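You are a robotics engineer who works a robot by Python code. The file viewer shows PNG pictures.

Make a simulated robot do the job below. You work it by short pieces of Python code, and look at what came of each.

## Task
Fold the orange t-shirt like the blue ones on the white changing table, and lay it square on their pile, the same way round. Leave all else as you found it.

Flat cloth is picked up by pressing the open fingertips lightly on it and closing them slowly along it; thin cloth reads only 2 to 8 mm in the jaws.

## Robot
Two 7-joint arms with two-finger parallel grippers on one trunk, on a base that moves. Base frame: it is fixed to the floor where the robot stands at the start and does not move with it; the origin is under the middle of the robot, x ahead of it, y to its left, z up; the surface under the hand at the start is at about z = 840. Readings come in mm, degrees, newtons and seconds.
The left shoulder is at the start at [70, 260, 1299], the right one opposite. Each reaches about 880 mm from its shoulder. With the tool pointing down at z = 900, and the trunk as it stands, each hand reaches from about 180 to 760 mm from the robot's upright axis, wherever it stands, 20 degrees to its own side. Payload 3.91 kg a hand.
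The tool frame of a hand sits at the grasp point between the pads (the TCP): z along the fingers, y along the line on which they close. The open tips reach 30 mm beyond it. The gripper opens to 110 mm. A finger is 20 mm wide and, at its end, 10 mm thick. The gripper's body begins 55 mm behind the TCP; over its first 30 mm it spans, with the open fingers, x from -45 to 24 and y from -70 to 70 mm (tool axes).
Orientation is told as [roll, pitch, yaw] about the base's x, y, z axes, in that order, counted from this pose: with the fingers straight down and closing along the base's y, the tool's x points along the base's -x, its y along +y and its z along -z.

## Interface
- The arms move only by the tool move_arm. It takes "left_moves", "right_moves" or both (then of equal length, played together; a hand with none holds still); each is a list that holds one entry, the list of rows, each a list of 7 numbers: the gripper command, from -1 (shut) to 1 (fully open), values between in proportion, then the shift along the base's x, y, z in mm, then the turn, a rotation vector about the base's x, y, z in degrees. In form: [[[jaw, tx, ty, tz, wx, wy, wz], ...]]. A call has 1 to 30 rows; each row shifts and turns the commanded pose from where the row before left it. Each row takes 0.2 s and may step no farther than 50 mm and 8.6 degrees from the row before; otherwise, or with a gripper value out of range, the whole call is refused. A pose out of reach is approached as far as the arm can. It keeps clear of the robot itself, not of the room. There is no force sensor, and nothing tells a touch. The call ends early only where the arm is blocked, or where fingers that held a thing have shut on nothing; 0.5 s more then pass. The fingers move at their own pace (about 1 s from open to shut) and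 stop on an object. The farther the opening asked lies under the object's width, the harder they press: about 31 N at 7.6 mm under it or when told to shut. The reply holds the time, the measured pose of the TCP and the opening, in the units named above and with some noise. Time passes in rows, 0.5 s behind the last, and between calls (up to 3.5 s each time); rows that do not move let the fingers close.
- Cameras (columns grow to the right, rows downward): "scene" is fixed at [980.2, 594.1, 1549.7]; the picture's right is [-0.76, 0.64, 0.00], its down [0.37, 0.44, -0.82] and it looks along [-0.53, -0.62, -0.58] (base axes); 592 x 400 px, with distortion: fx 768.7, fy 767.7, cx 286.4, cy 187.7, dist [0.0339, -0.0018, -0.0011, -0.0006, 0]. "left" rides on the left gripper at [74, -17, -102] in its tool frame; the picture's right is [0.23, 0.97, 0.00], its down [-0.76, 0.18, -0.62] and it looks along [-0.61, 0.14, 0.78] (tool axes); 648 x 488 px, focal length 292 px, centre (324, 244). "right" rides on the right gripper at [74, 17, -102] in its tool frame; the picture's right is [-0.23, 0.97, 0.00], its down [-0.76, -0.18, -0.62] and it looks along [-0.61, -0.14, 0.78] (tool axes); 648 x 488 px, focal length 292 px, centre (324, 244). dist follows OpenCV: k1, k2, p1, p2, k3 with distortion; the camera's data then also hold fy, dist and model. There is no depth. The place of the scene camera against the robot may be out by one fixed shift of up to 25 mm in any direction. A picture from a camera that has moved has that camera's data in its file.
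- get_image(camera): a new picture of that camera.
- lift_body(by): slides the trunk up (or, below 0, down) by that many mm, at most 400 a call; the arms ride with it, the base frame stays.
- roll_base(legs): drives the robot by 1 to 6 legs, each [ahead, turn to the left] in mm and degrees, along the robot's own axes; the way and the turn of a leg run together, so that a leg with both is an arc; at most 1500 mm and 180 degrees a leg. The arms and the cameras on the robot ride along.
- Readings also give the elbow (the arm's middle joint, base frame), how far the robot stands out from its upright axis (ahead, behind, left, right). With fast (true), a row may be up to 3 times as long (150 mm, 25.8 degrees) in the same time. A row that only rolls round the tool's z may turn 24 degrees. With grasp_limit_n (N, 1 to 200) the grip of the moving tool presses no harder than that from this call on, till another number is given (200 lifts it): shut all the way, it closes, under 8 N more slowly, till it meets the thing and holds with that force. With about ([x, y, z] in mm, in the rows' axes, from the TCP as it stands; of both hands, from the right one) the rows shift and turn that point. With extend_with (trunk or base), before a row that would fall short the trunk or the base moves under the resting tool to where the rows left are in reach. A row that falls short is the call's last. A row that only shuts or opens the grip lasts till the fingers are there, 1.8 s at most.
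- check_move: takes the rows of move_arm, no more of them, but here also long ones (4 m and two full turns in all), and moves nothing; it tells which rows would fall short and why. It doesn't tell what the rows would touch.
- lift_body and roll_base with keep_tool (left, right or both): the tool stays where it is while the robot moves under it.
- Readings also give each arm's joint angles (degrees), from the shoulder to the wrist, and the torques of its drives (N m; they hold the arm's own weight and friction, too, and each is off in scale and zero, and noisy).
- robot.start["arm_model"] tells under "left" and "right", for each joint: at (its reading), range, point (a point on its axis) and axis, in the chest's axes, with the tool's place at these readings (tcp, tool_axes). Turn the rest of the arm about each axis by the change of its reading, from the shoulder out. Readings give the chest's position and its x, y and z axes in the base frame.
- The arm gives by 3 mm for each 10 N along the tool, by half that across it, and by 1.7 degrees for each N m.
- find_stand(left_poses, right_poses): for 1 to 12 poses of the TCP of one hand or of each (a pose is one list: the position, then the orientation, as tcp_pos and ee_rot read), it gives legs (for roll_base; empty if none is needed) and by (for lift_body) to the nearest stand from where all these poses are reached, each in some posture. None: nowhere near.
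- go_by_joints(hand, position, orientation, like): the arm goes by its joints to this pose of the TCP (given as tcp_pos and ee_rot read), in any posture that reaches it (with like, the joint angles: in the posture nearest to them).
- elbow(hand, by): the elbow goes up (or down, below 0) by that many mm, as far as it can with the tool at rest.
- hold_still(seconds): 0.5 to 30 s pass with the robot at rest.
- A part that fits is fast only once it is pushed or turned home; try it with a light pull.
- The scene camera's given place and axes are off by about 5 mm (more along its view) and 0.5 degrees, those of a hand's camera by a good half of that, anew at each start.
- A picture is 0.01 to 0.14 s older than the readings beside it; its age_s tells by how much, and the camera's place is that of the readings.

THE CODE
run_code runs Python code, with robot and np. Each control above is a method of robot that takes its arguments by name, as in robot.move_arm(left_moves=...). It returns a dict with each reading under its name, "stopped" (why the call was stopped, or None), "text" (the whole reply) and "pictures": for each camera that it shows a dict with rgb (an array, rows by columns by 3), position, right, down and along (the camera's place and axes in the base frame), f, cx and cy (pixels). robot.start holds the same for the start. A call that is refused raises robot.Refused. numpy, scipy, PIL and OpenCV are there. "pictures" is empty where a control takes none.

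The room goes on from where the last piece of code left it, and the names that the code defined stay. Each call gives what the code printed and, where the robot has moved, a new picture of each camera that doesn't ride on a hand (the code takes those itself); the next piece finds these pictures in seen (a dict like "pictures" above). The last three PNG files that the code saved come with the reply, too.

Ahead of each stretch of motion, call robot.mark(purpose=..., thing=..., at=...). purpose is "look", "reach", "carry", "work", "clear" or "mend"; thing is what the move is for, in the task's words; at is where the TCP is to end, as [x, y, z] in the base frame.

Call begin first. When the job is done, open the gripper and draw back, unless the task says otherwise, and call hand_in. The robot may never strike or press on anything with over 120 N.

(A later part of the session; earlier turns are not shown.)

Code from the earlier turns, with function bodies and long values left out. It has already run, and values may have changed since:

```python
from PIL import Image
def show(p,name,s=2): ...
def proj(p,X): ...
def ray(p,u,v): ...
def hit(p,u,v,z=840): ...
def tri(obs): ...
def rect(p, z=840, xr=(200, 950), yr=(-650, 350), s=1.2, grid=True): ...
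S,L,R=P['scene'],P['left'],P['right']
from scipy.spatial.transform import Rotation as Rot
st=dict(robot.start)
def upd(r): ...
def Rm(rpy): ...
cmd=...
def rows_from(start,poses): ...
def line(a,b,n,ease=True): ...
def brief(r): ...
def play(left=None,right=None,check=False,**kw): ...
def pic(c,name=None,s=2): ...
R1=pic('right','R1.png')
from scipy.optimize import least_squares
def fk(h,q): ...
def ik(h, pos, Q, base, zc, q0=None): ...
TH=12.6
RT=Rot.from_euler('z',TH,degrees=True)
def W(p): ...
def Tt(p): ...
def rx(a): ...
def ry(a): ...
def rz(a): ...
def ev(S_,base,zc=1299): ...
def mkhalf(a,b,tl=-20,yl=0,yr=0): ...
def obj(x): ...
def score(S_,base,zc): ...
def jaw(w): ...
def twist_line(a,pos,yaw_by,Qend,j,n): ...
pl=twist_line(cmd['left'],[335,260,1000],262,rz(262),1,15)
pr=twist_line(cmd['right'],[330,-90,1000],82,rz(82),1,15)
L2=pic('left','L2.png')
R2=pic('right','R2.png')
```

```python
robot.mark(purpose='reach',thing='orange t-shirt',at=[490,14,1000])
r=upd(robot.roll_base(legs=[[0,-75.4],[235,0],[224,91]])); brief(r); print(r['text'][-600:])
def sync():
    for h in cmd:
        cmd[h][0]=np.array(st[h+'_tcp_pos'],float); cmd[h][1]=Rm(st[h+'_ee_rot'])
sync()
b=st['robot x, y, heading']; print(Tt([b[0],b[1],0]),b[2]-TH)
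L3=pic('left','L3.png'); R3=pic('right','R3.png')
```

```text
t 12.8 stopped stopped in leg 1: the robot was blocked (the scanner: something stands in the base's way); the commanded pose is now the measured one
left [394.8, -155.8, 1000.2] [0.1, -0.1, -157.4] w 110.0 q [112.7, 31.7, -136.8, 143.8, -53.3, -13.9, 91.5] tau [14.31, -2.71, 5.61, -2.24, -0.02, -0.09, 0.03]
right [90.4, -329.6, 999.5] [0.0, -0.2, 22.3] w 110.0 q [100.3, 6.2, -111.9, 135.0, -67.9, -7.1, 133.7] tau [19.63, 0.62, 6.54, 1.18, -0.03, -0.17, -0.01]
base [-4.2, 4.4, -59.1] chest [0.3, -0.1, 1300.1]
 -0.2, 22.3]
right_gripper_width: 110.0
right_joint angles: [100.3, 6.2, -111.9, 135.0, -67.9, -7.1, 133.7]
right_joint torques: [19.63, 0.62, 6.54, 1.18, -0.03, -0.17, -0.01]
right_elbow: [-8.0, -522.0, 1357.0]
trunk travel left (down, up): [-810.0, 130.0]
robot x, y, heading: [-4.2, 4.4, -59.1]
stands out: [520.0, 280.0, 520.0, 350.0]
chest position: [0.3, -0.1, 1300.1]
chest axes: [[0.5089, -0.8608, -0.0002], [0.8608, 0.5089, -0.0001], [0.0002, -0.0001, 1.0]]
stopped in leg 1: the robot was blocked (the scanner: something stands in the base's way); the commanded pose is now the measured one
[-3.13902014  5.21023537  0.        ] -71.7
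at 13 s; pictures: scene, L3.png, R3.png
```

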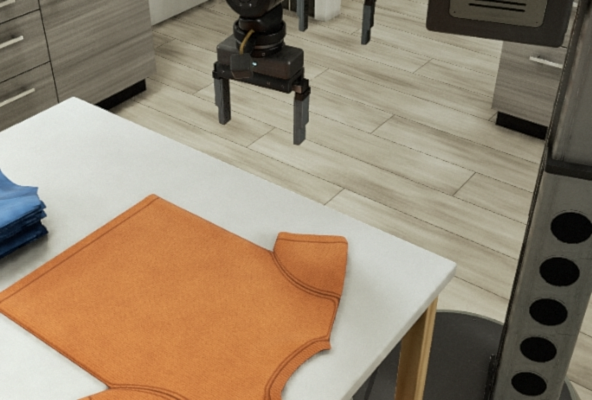

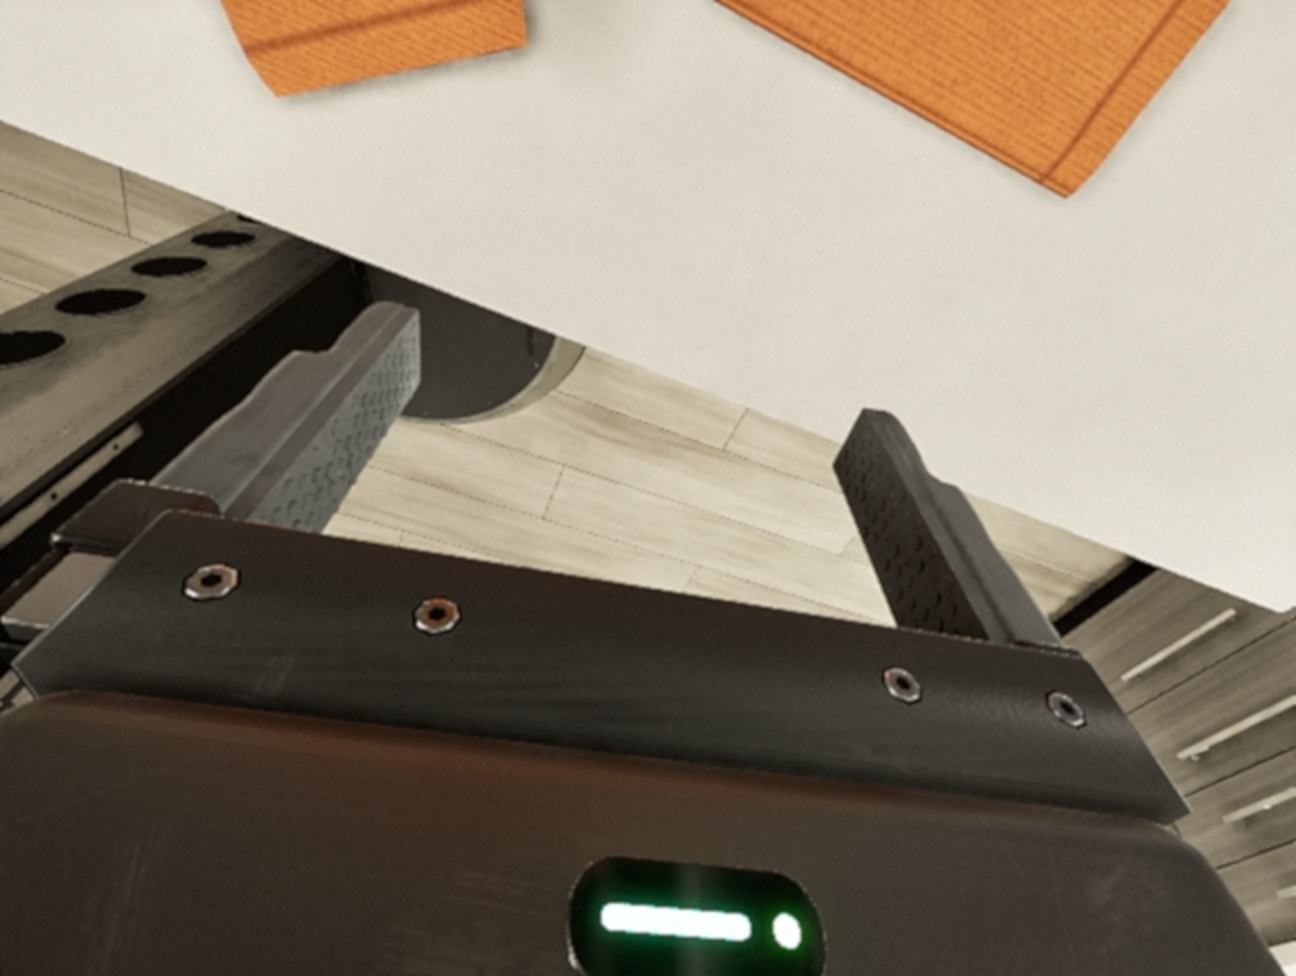

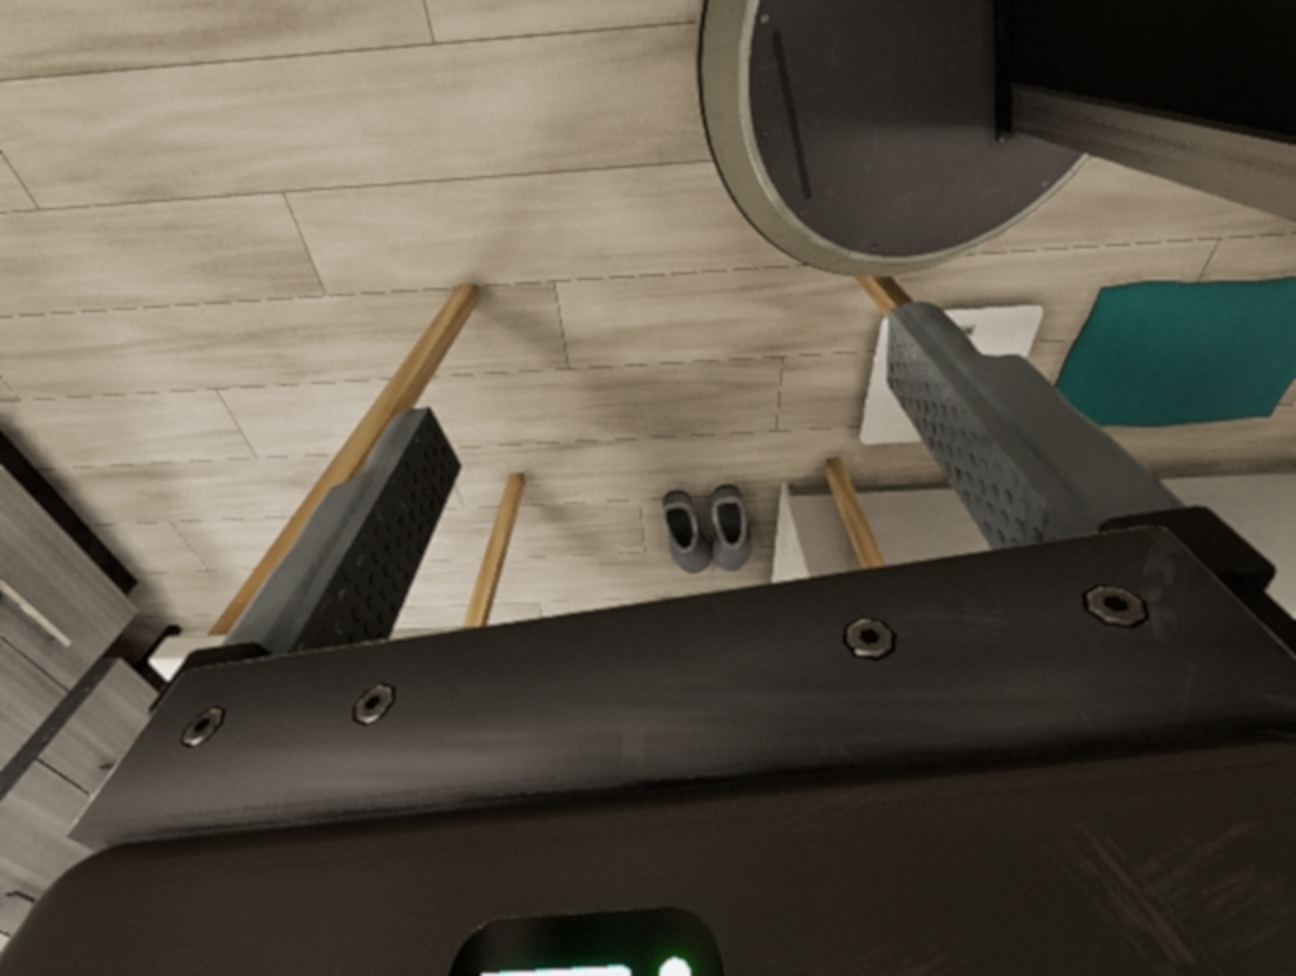

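```python
Image.fromarray(L2['rgb']).crop((90,0,360,230)).resize((1080,920),Image.LANCZOS).save('a.png')
print('left leg foot',Tt(hit(L2,617/2,182/2,0)).round(),Tt(hit(L2,635/2,182/2,0)).round(),Tt(hit(R2,693/2,188/2,0)).round(),Tt(hit(R2,708/2,187/2,0)).round())
print('right leg foot',Tt(hit(R3,459/2,283/2,0)).round(),Tt(hit(R3,474/2,285/2,0)).round(),Tt(hit(R3,479/2,294/2,0)).round())
for z in (50,100,150): print(z,[ (hit(L2,u/2,v/2,z)[:2]).round() for u,v in ((470,63),(425,55),(500,76),(560,130),(598,240),(350,45))])
# table height from hand cameras
print(tri([(L3,1071/2-.5,197/2-.5),(R,683/2-.5,392/2-.5)]))
print(tri([(L3,279/2-.5,97/2-.5),(R2,657/2-.5,406/2-.5),(L,346/2-.5,132/2-.5)]))
print(tri([(L3,527/2-.5,44/2-.5),(R2,467/2-.5,336/2-.5),(L,193/2-.5,270/2-.5),(R,1122/2-.5,124/2-.5)]))
print('table corner',tri([(L2,524/2-.5,474/2-.5),(R2,866/2-.5,540/2-.5)]))
```

```text
left leg foot [316.  51.   0.] [346.  48.   0.] [322.   8.   0.] [300.  21.   0.]
right leg foot [ 306. -714.    0.] [ 311. -687.    0.] [ 329. -682.    0.]
50 [array([ 75., 265.]), array([ 12., 269.]), array([118., 254.]), array([206., 193.]), array([271.,  36.]), array([-94., 270.])]
100 [array([ 87., 269.]), array([ 27., 272.]), array([128., 257.]), array([212., 200.]), array([274.,  50.]), array([-74., 273.])]
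150 [array([ 99., 272.]), array([ 41., 275.]), array([138., 261.]), array([217., 207.]), array([276.,  64.]), array([-54., 277.])]
(array([ 508.67857893, -281.10791024,  843.43707628]), [array([-2.6,  0.6]), array([-0.4,  1.5])])
(array([355.60782948, -13.93958394, 840.84580189]), [array([2. , 3.6]), array([-0.4,  0.9]), array([2. , 1.6])])
(array([422.97893314, -80.75663982, 845.97201271]), [array([-1.1,  4.4]), array([2. , 3.9]), array([0.4, 2.4]), array([-6.1,  2.1])])
table corner (array([271.47117635, 127.12372375, 834.63773713]), [array([-3.2, -0. ]), array([-3. ,  0.4])])
at 13 s; pictures: a.png
```

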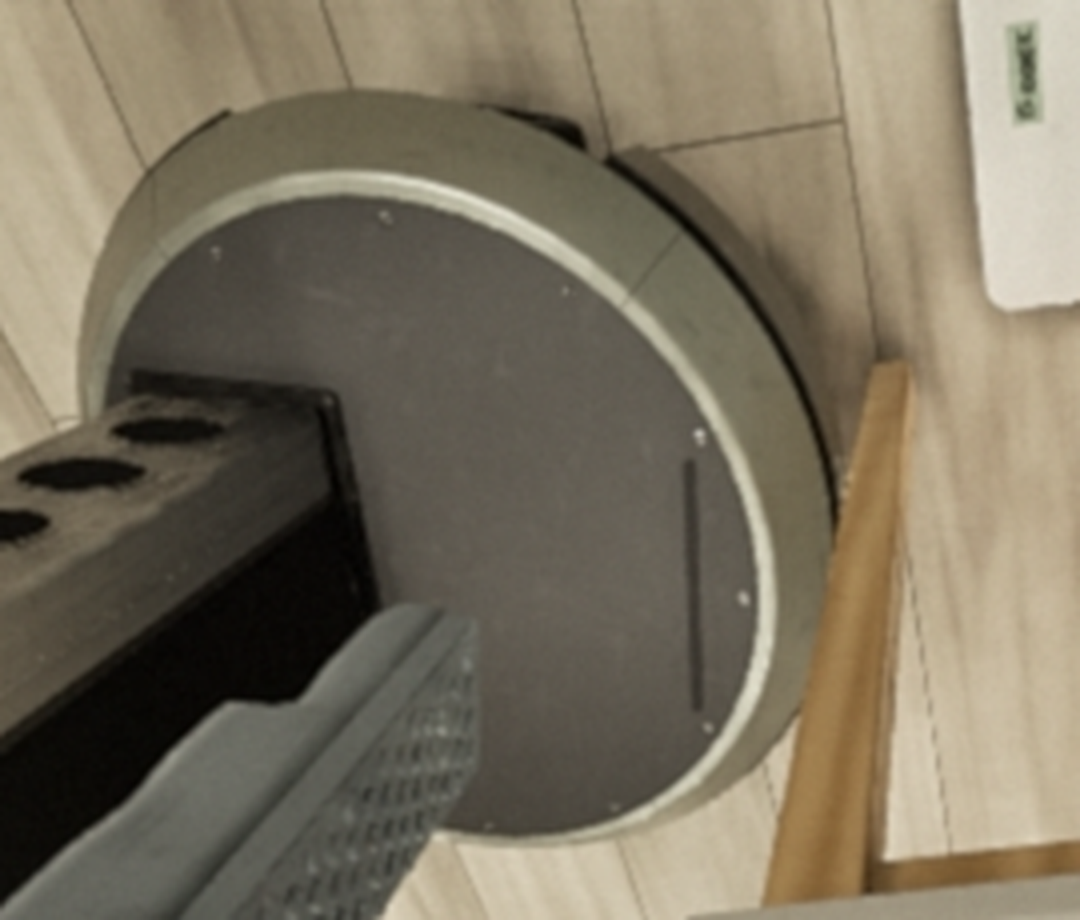

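```python
robot.mark(purpose='reach',thing='orange t-shirt',at=[490,20,1000])
r=upd(robot.roll_base(legs=[[-90,-19],[286,0],[275,93.7]])); brief(r); print(r['text'][-200:])
sync()
b=st['robot x, y, heading']; print(Tt([b[0],b[1],0]),b[2]-TH)
L4=pic('left','L4.png'); R4=pic('right','R4.png')
```

```text
t 20.4 stopped None
left [472.6, 29.2, 999.9] [0.1, -0.1, -80.3] w 110.0 q [112.9, 31.6, -137.0, 143.8, -53.1, -13.8, 91.5] tau [15.09, -2.44, 4.57, -2.04, 0.02, -0.06, 0.01]
right [573.9, -306.4, 999.4] [0.0, -0.2, 99.4] w 110.0 q [100.4, 6.2, -111.8, 135.1, -67.9, -7.0, 133.8] tau [19.07, -0.55, 6.33, 0.86, -0.06, -0.1, 0.0]
base [231.3, -322.2, 17.6] chest [232.7, -320.5, 1299.3]
22.2, 17.6]
stands out: [520.0, 280.0, 520.0, 350.0]
chest position: [232.7, -320.5, 1299.3]
chest axes: [[0.9527, 0.3039, -0.0004], [-0.3039, 0.9527, -0.0005], [0.0003, 0.0006, 1.0]]
cut short: leg 3
[ 155.44379466 -364.89691243    0.        ] 5.000000000000002
at 20 s; pictures: scene, L4.png, R4.png
```

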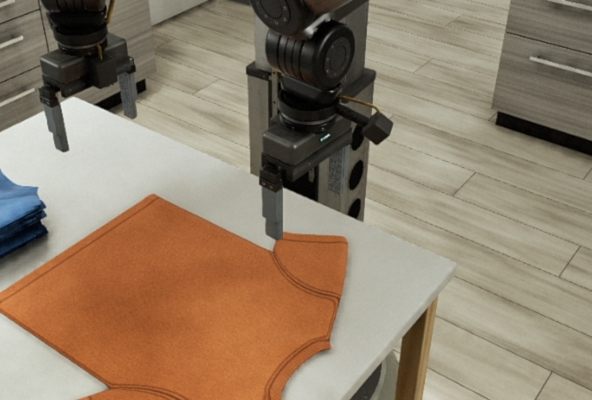

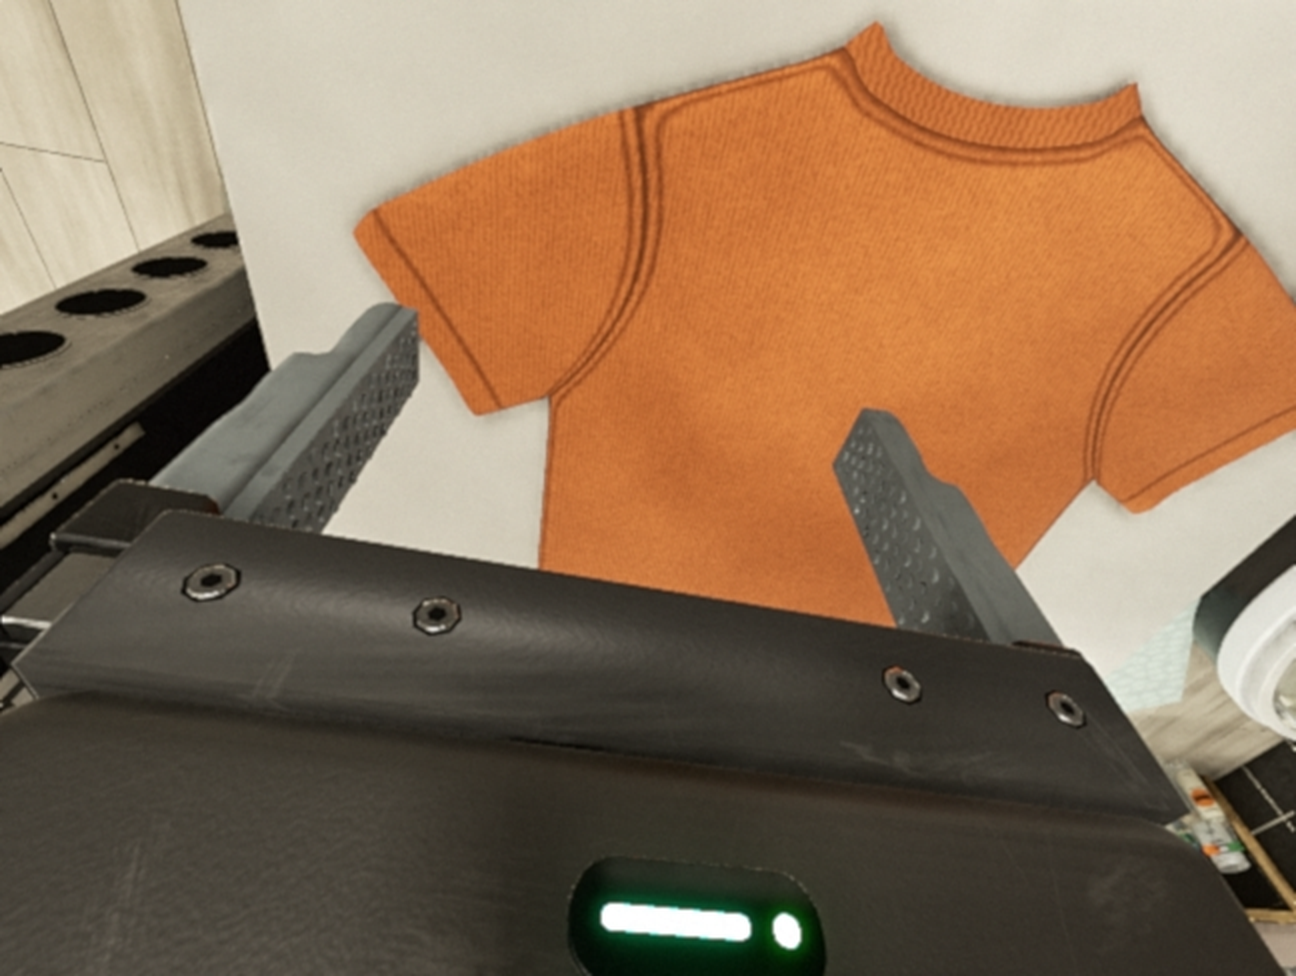

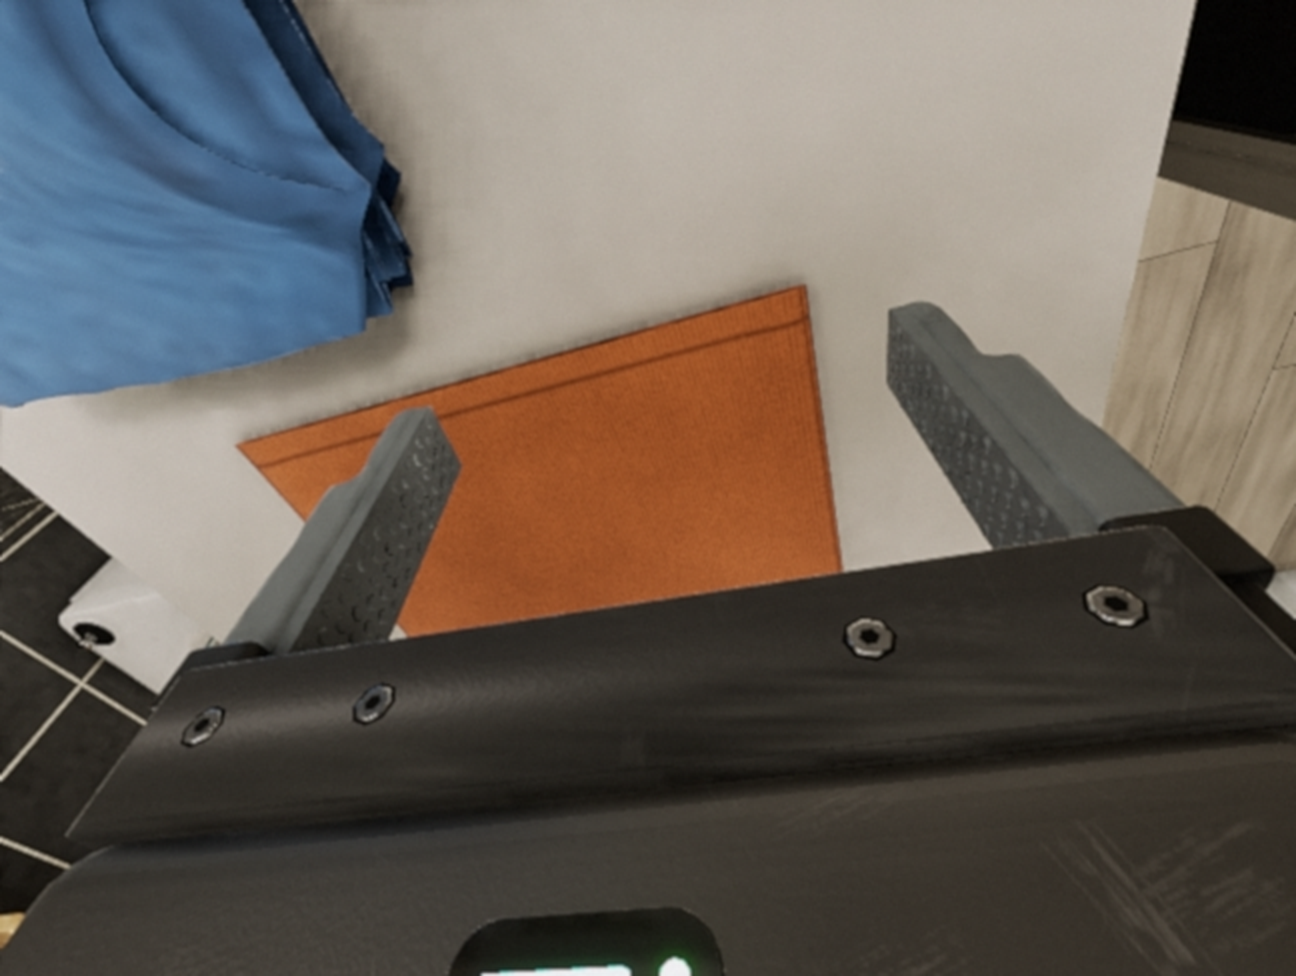

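```python
V={'S':(S,'s'),'L':(L,'l'),'L2':(L2,'l'),'L3':(L3,'l'),'L4':(L4,'l'),'R':(R,'r'),'R1':(R1,'r'),'R2':(R2,'r'),'R3':(R3,'r'),'R4':(R4,'r')}
OB={'hemN':dict(S=(307,387),R=(683,392),L3=(1071,198),R4=(805,286)),
'pitN':dict(S=(546,503),R=(1157,189),L=(263,345),L4=(550,397),R2=(441,397)),
'sloN':dict(S=(558,464),R=(1122,124),L=(193,270),R2=(467,336),L3=(527,44),L4=(476,414)),
'shiN':dict(S=(695,474),L=(346,132),R2=(657,406),L3=(279,97),L4=(353,232)),
'neckN':dict(S=(661,698),L=(628,513),L4=(878,21)),
'neckF':dict(L2=(1117,492),L4=(1137,82)),
'pitF':dict(S=(218,775),L2=(1178,654),L4=(1095,480),R2=(133,612)),
'sloF':dict(L2=(1230,666),L4=(1138,514),R2=(80,624)),
'hemF':dict(R1=(946,313),R4=(236,445)),
'seamN':dict(S=(680,598),L=(546,384),L4=(640,106),R2=(571,560)),
'pneck':dict(S=(75.8,374.5),R1=(708,150),R4=(371,186)),
'pshoulder':dict(R1=(828,172),R4=(365,331)),
'phem':dict(S=(92,415.5),R1=(817,144),R4=(392,313)),
'pbot':dict(S=(96.3,465),R1=(805,125),R4=(412,283)),
'tNL':dict(S=(912,526),L2=(524,474),R2=(866,540)),
'tNR':dict(S=(148,194),R=(47,428),L3=(1283,611))}
def adj(p,d):
    M=np.array([p['right'],p['down'],p['along']]).T
    M2=M@Rot.from_rotvec(np.radians(d[3:])).as_matrix()
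    q=dict(p); q['position']=p['position']+M@d[:3]; q['right'],q['down'],q['along']=M2.T
    return q
names=list(OB); X0=np.array([tri([(V[k][0],u/2-.5,v/2-.5) for k,(u,v) in OB[n].items()])[0] for n in names])
vk=list(V)
def res(x):
    D={'s':x[0:6],'l':x[6:12],'r':x[12:18]}; E=x[18:18+6*len(vk)].reshape(-1,6); X=x[18+6*len(vk):].reshape(-1,3)
    C={k:adj(V[k][0],D[V[k][1]]+E[i]) for i,k in enumerate(vk)}
    r=[]
    for n,Xp in zip(names,X):
        for k,(u,v) in OB[n].items(): r+=list((proj(C[k],Xp)-[u/2-.5,v/2-.5])/0.7)
    r+=list(D['s']/[12,12,15,.5,.5,.5])+list(D['l']/[3,3,3,.3,.3,.3])+list(D['r']/[3,3,3,.3,.3,.3])+list((E/[.7,.7,.7,.15,.15,.15]).ravel())
    r.append((X[names.index('tNL'),2]-X[names.index('tNR'),2])/.5)
    r+=[(X[names.index(a),2]-X[names.index('hemN'),2])/1.0 for a in('hemF','pitN','pitF')]
    return np.array(r)
s=least_squares(res,np.r_[np.zeros(18+6*len(vk)),X0.ravel()],loss='soft_l1')
DD={'scene':s.x[0:6],'left':s.x[6:12],'right':s.x[12:18]}
print({k:v.round(2) for k,v in DD.items()}, np.sqrt(np.mean(s.fun**2)))
X=s.x[18+6*len(vk):].reshape(-1,3); sd=np.sqrt(np.diag(np.linalg.inv(s.jac.T@s.jac)))[18+6*len(vk):].reshape(-1,3)
for n,x,e in zip(names,X,sd): print(n,Tt(x).round(1),e.round(1))
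```

```text
{'scene': array([ 2.46,  3.17,  9.81, -0.03, -0.08,  0.12]), 'left': array([ 1.52,  2.53, -0.75, -0.15, -0.12, -0.26]), 'right': array([-0.49,  0.61,  3.45, -0.4 , -0.24, -0.23])} 0.6420633882212625
hemN [ 435.2 -387.5  845. ] [0.9 0.9 2.9]
pitN [ 432.  -156.4  844.9] [0.8 0.8 2.9]
sloN [ 396.7 -172.1  846.9] [0.7 0.7 2.9]
shiN [345.2 -91.5 845.1] [0.7 0.7 2.9]
neckN [533.4  12.6 842.9] [1.1 1.1 3.1]
neckF [631.7  13.1 845.7] [1.5 1.2 3.2]
pitF [ 736.  -155.   844.5] [1.6 1.4 3. ]
sloF [ 773.9 -170.1  847.7] [2.5 1.5 3.3]
hemF [ 734.2 -385.5  845. ] [2.  1.6 3. ]
seamN [454.3 -27.1 841.7] [1.2 1.  3.1]
pneck [ 571.4 -478.7  894.5] [1.1 1.  3.1]
pshoulder [ 598.4 -438.1  899.1] [2.5 1.8 5.4]
phem [ 591.4 -438.3  887.7] [1.1 1.  3. ]
pbot [ 598.  -436.6  847.8] [1.1 1.1 3.1]
tNL [295.4  60.7 839.3] [1.5 1.5 3.1]
tNR [ 298.6 -738.2  839.3] [1.6 3.1 3.1]
at 20 s; pictures: none, as the robot has not moved
```

```python
def tcam(p,c):
    q=adj(p,DD[c])
    for k in('position','right','down','along'): q[k]=Tt(q[k])
    return q
def tpic(c,name=None,s=2):
    p=pic(c,name,s); return tcam(p,c)
def save(im,n): Image.fromarray(im).save(n)
save(rect(tcam(R1,'right'),z=893,xr=(540,800),yr=(-650,-390),s=4),'a.png')
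save(rect(tcam(L4,'left'),z=845,xr=(320,850),yr=(-300,60),s=2),'b.png')
Image.fromarray(R4['rgb']).crop((110,0,250,190)).resize((840,1140),Image.LANCZOS).save('c.png')
```

```text
at 20 s; pictures: a.png, b.png, c.png
```

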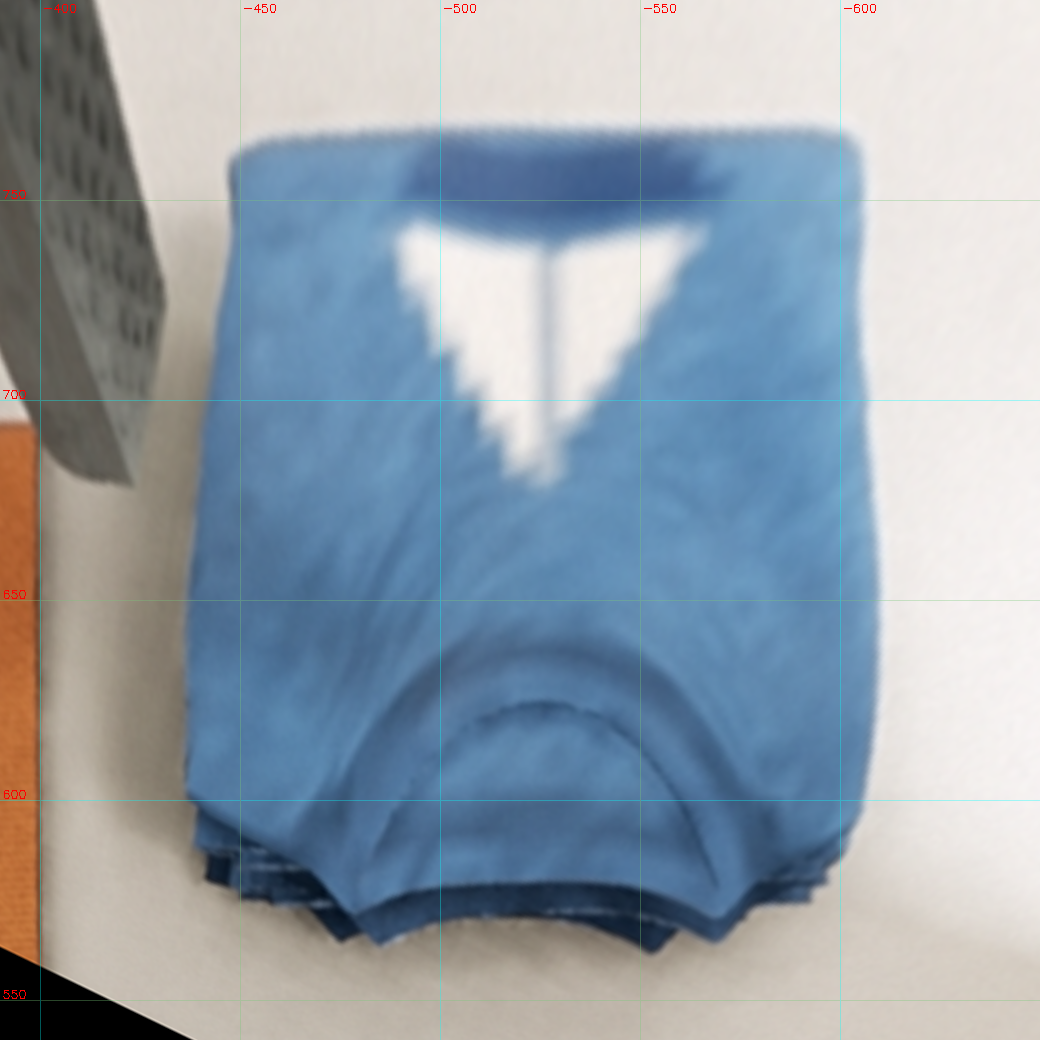

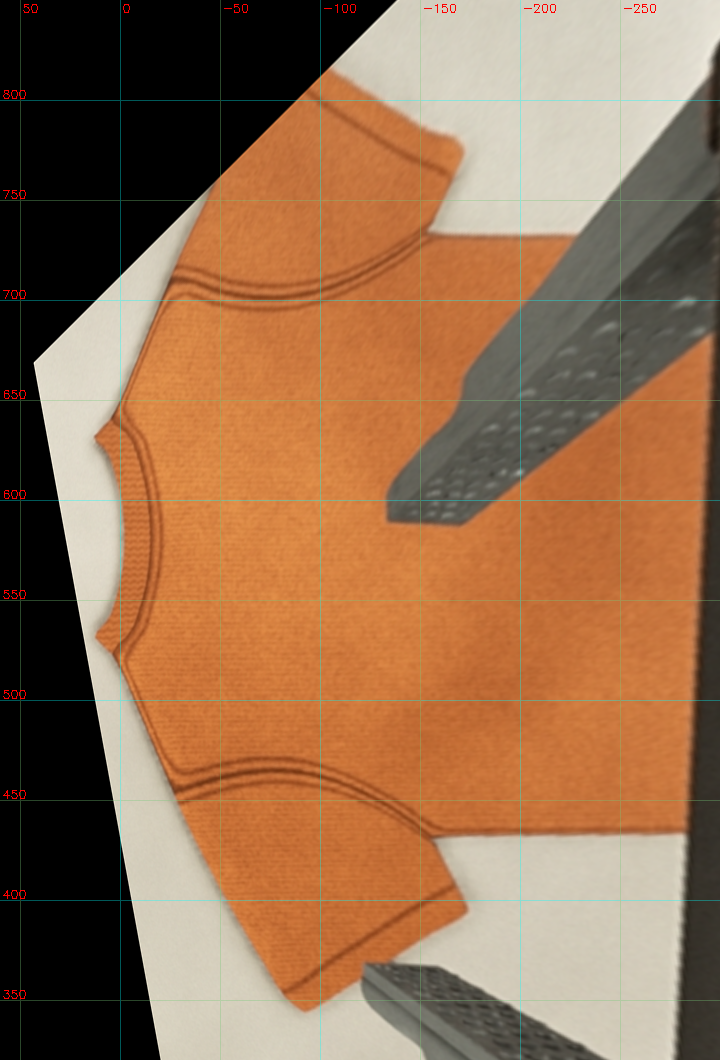

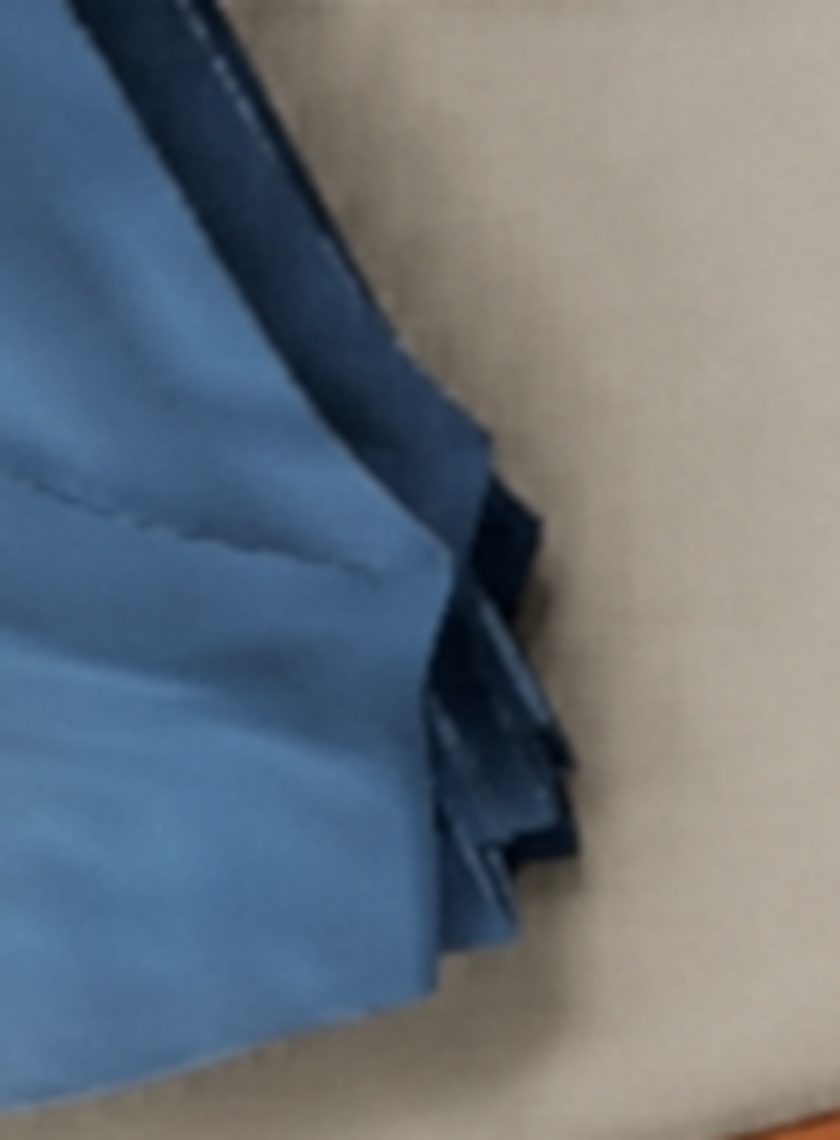

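```python
def TP(tip,Q,w):
    # pose from the fingertips' midpoint (table frame), orientation (table frame), opening mm
    d=Q.apply([0,0,-1.]); return [W(np.array(tip,float)-30*d),RT*Q,max(-1,jaw(w))]
def tips(h):
    Q=RT.inv()*Rm(st[h+'_ee_rot']); return (Tt(st[h+'_tcp_pos'])+30*Q.apply([0,0,-1.])).round(1)
def ctips(h):
    Q=RT.inv()*cmd[h][1]; return (Tt(cmd[h][0])+30*Q.apply([0,0,-1.])).round(1)
QL,QR=rz(-90),rz(90)
def arc(p0,p1,H,Q0,Q1,n,w=0):
    p0=np.array(p0,float);p1=np.array(p1,float); out=[]; rv=(Q1*Q0.inv()).as_rotvec()
    for i in range(1,n+1):
        t=i/n; t=0.6*t+0.4*(3*t*t-2*t**3); a=np.pi*t
        s=0.65*(1-np.cos(a))/2+0.35*t
        p=p0*(1-s)+p1*s; p[2]+=H*np.sin(a)
        out.append(TP(p,Rot.from_rotvec(rv*t)*Q0,w))
    return out
aL=line(cmd['left'],TP((373,-92,868),QL,36),6); aR=line(cmd['right'],TP((456,-373,868),QR,32),6)
fL=[TP((373,-92,841),QL,36),TP((389,-92,841),QL,0)]+arc((389,-92,841),(606,-92,856),75,QL,ry(28)*QL,12)
fR=[TP((456,-373,841),QR,32),TP((470,-373,841),QR,0)]+arc((470,-373,841),(526,-373,854),16,QR,ry(35)*QR,12)
play(left=aL+fL,right=aR+fR,check=True)
```

```text
left hand would fall short: row 1, 2, 3, 4, 5 (row 1: joint 3, 4 at its end (1 is at the shoulder); short by 7.0 mm and 0.0 degrees; another posture of the arm reaches the last pose; with extend_with the robot looks for a place from which the rows are in reach)
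at 20 s; pictures: scene
```

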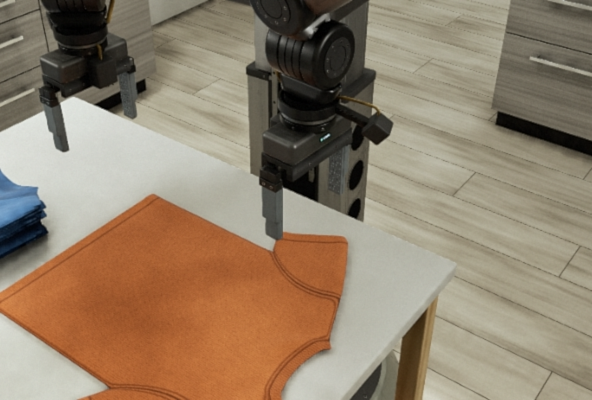

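```python
def bez(h,ctrl,end,Q,w,n,start=None):
    s0=start or cmd[h]
    Q0=RT.inv()*s0[1]; p0=Tt(s0[0])+30*Q0.apply([0,0,-1.]); w0=(s0[2]+1)*55
    pts=[p0]+[np.array(c,float) for c in ctrl]+[np.array(end,float)]
    rv=(Q*Q0.inv()).as_rotvec(); out=[]
    for i in range(1,n+1):
        t=i/n; t=0.5*t+0.5*(3*t*t-2*t**3); q=list(pts)
        while len(q)>1: q=[a*(1-t)+b*t for a,b in zip(q,q[1:])]
        out.append(TP(q[0],Rot.from_rotvec(rv*t)*Q0,w0+(w-w0)*min(1,t*1.3)))
    return out
print(ctips('left'),ctips('right'))
aL=bez('left',[(455,-85,880)],(375,-92,857),QL,36,6); aR=bez('right',[(456,-373,920)],(456,-373,857),QR,32,6)
play(left=aL+fL,right=aR+fR,check=True)
```

```text
[467.6 -74.7 969.9] [ 493.2 -424.1  969.4]
left hand would fall short: row 6 (row 6: joint 3, 4 at its end (1 is at the shoulder); short by 10.0 mm and 0.0 degrees; another posture of the arm reaches the last pose; with extend_with the robot looks for a place from which the rows are in reach)
at 20 s; pictures: scene
```

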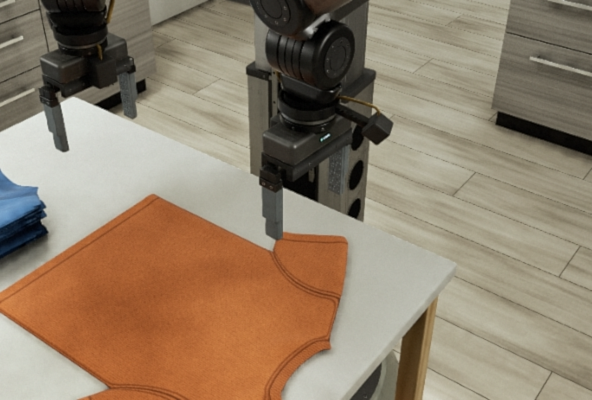

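```python
robot.mark(purpose='reach',thing='orange t-shirt, near sleeve and hem corner',at=list(W((372,-92,871))))
r=upd(robot.lift_body(by=40,keep_tool='both')); brief(r); sync()
aL=bez('left',[(420,-88,885)],(372,-92,857),QL,36,6); aR=bez('right',[(456,-373,920)],(456,-373,857),QR,32,6)
a={'left_moves':[rows_from(cmd['left'],aL+fL)],'right_moves':[rows_from(cmd['right'],aR+fR)]}
t=robot.check_move(**a)['text']; print(t)
if t.startswith('every'):
    play(left=aL,right=aR); print(tips('left'),tips('right'))
    L5=tpic('left','L5.png'); R5=tpic('right','R5.png')
```

```text
t 21.8 stopped None
left [472.8, 28.8, 999.8] [0.1, -0.1, -80.3] w 110.0 q [105.8, 30.9, -138.8, 139.9, -51.5, -19.6, 88.2] tau [14.74, -1.42, 4.63, -1.4, -0.13, 0.05, 0.07]
right [574.0, -306.8, 999.0] [0.0, -0.2, 99.4] w 110.0 q [94.6, 5.6, -115.6, 131.4, -67.5, -12.8, 130.4] tau [19.84, 0.1, 6.6, 2.17, -0.08, -0.1, 0.12]
base [231.3, -322.2, 17.6] chest [232.6, -321.0, 1340.3]
every row is in reach
t 23.5 stopped None
left [382.8, -9.2, 887.4] [-0.2, 0.0, -77.5] w 36.4 q [71.7, 31.8, -127.9, 138.9, -67.4, -45.3, 97.9] tau [12.94, 1.31, 3.97, 1.8, 0.07, 0.0, -0.08]
right [526.3, -264.4, 887.3] [-0.1, 0.1, 102.7] w 31.9 q [79.0, -5.4, -123.2, 115.5, -65.0, -23.4, 124.0] tau [17.7, -1.28, 6.7, 3.13, 0.02, -0.17, -0.02]
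base [231.3, -322.2, 17.6] chest [232.7, -321.2, 1339.2]
[371.5 -92.5 857.4] [ 456.  -372.9  857.3]
at 24 s; pictures: scene, L5.png, R5.png
```

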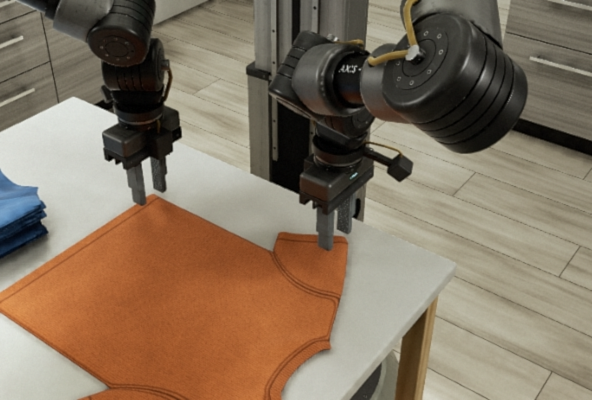

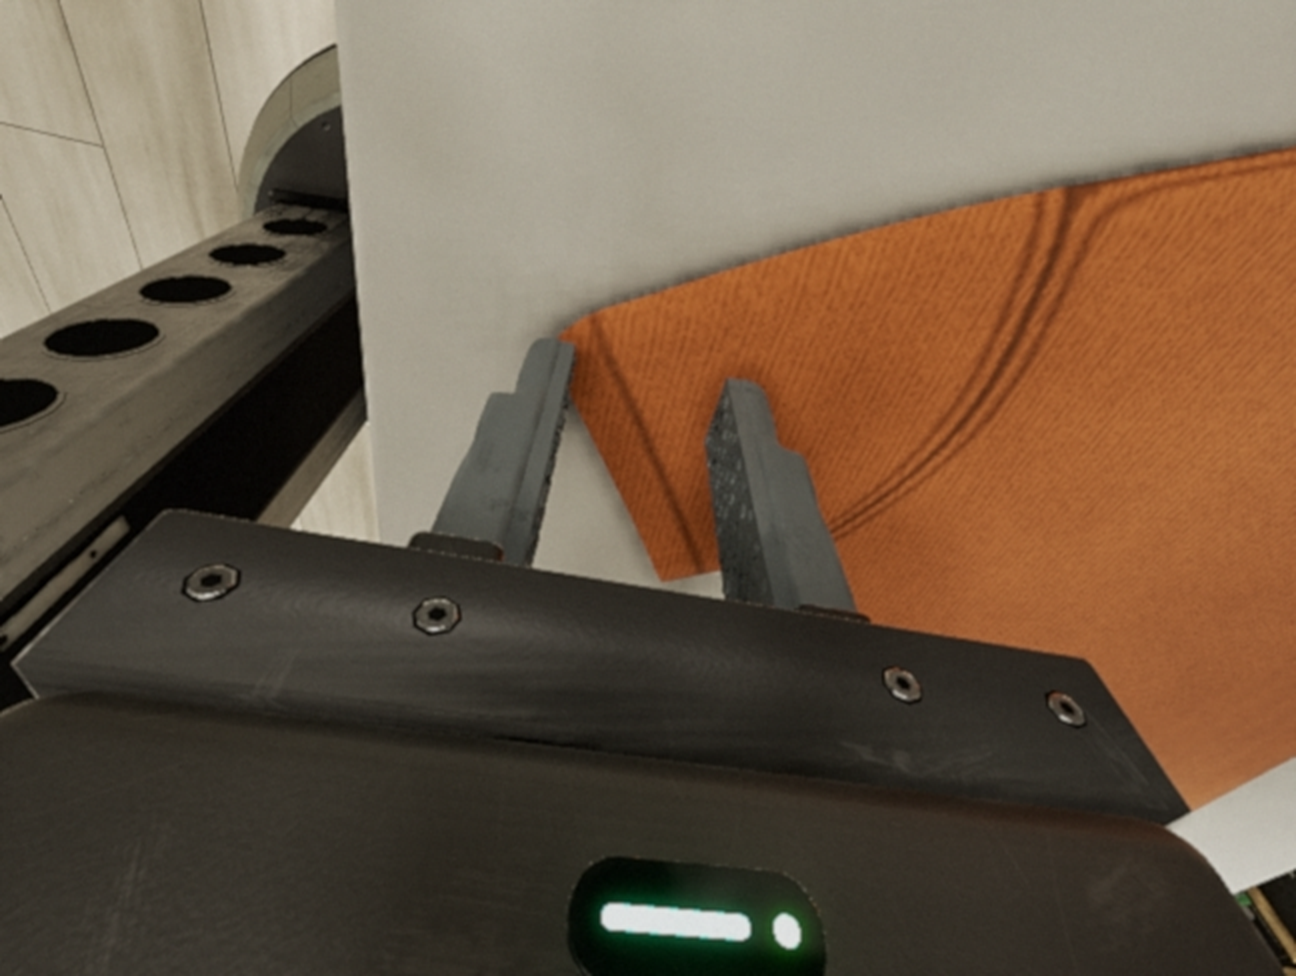

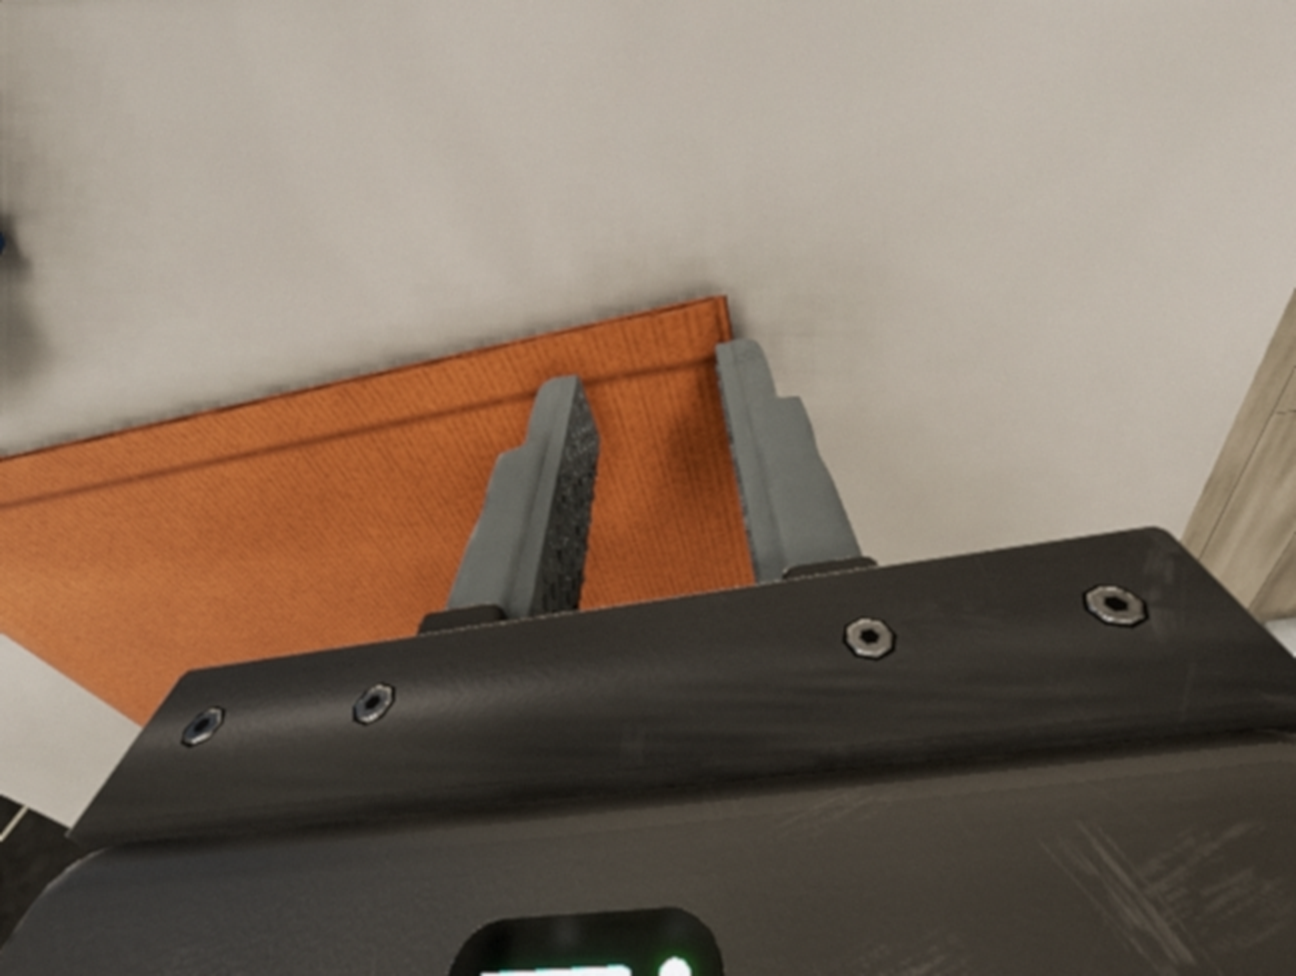

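```python
print(tri([(R5,726/2-.5,296/2-.5),(tcam(R4,'right'),805/2-.5,286/2-.5),(tcam(L3,'left'),1071/2-.5,198/2-.5)]))
print(hit(R5,726/2-.5,296/2-.5,844),hit(L5,558/2-.5,334/2-.5,844),hit(L5,664/2-.5,581/2-.5,846))
def jac(h):
    q=np.array(st[h+'_joint angles']); p0=fk(h,q)[0]; J=[]
    for i in range(7):
        d=q.copy(); d[i]+=.1; J.append((fk(h,d)[0]-p0)/np.radians(.1)/1000)
    return np.array(J).T
tau0={h:np.array(st[h+'_joint torques']) for h in cmd}
play(left=[TP((372,-92,848),QL,36),TP((372,-92,843),QL,36),TP((372,-92,840.5),QL,36)],right=[TP((456,-374,848),QR,32),TP((456,-374,843),QR,32),TP((456,-374,840.5),QR,32)])
for h in cmd:
    print(h,tips(h),'dtau',(np.array(st[h+'_joint torques'])-tau0[h]).round(2),'Jz',jac(h)[2].round(2))
L6=tpic('left','L5.png'); R6=tpic('right','R5.png')
```

```text
(array([ 434.82615054, -387.93354549,  845.50740923]), [array([-0.4,  0.5]), array([ 0.5, -0.4]), array([ 0.2, -0.4])])
[ 434.55212999 -387.55405861  844.        ] [346.10114461 -88.81164915 844.        ] [ 396.58705373 -173.70003402  846.        ]
t 24.4 stopped None
left [382.6, -8.7, 872.4] [-0.2, 0.0, -77.5] w 36.3 q [69.3, 33.1, -127.1, 135.9, -65.4, -46.0, 93.0] tau [11.21, 2.35, 3.82, 0.24, 0.03, -0.15, -0.11]
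right [526.0, -265.2, 872.8] [-0.1, 0.1, 102.7] w 31.9 q [77.1, -5.1, -124.2, 113.4, -64.0, -24.6, 121.8] tau [16.36, -2.53, 5.09, 2.6, 0.08, -0.14, 0.05]
base [231.3, -322.2, 17.6] chest [232.2, -321.2, 1339.4]
left [371.4 -92.  842.4] dtau [-1.73  1.04 -0.15 -1.56 -0.04 -0.15 -0.03] Jz [ 0.17 -0.    0.1   0.18  0.    0.    0.  ]
right [ 455.5 -373.6  842.8] dtau [-1.34 -1.25 -1.61 -0.53  0.06  0.03  0.07] Jz [ 0.23 -0.05  0.2   0.1  -0.   -0.    0.  ]
at 25 s; pictures: scene, L5.png, R5.png
```

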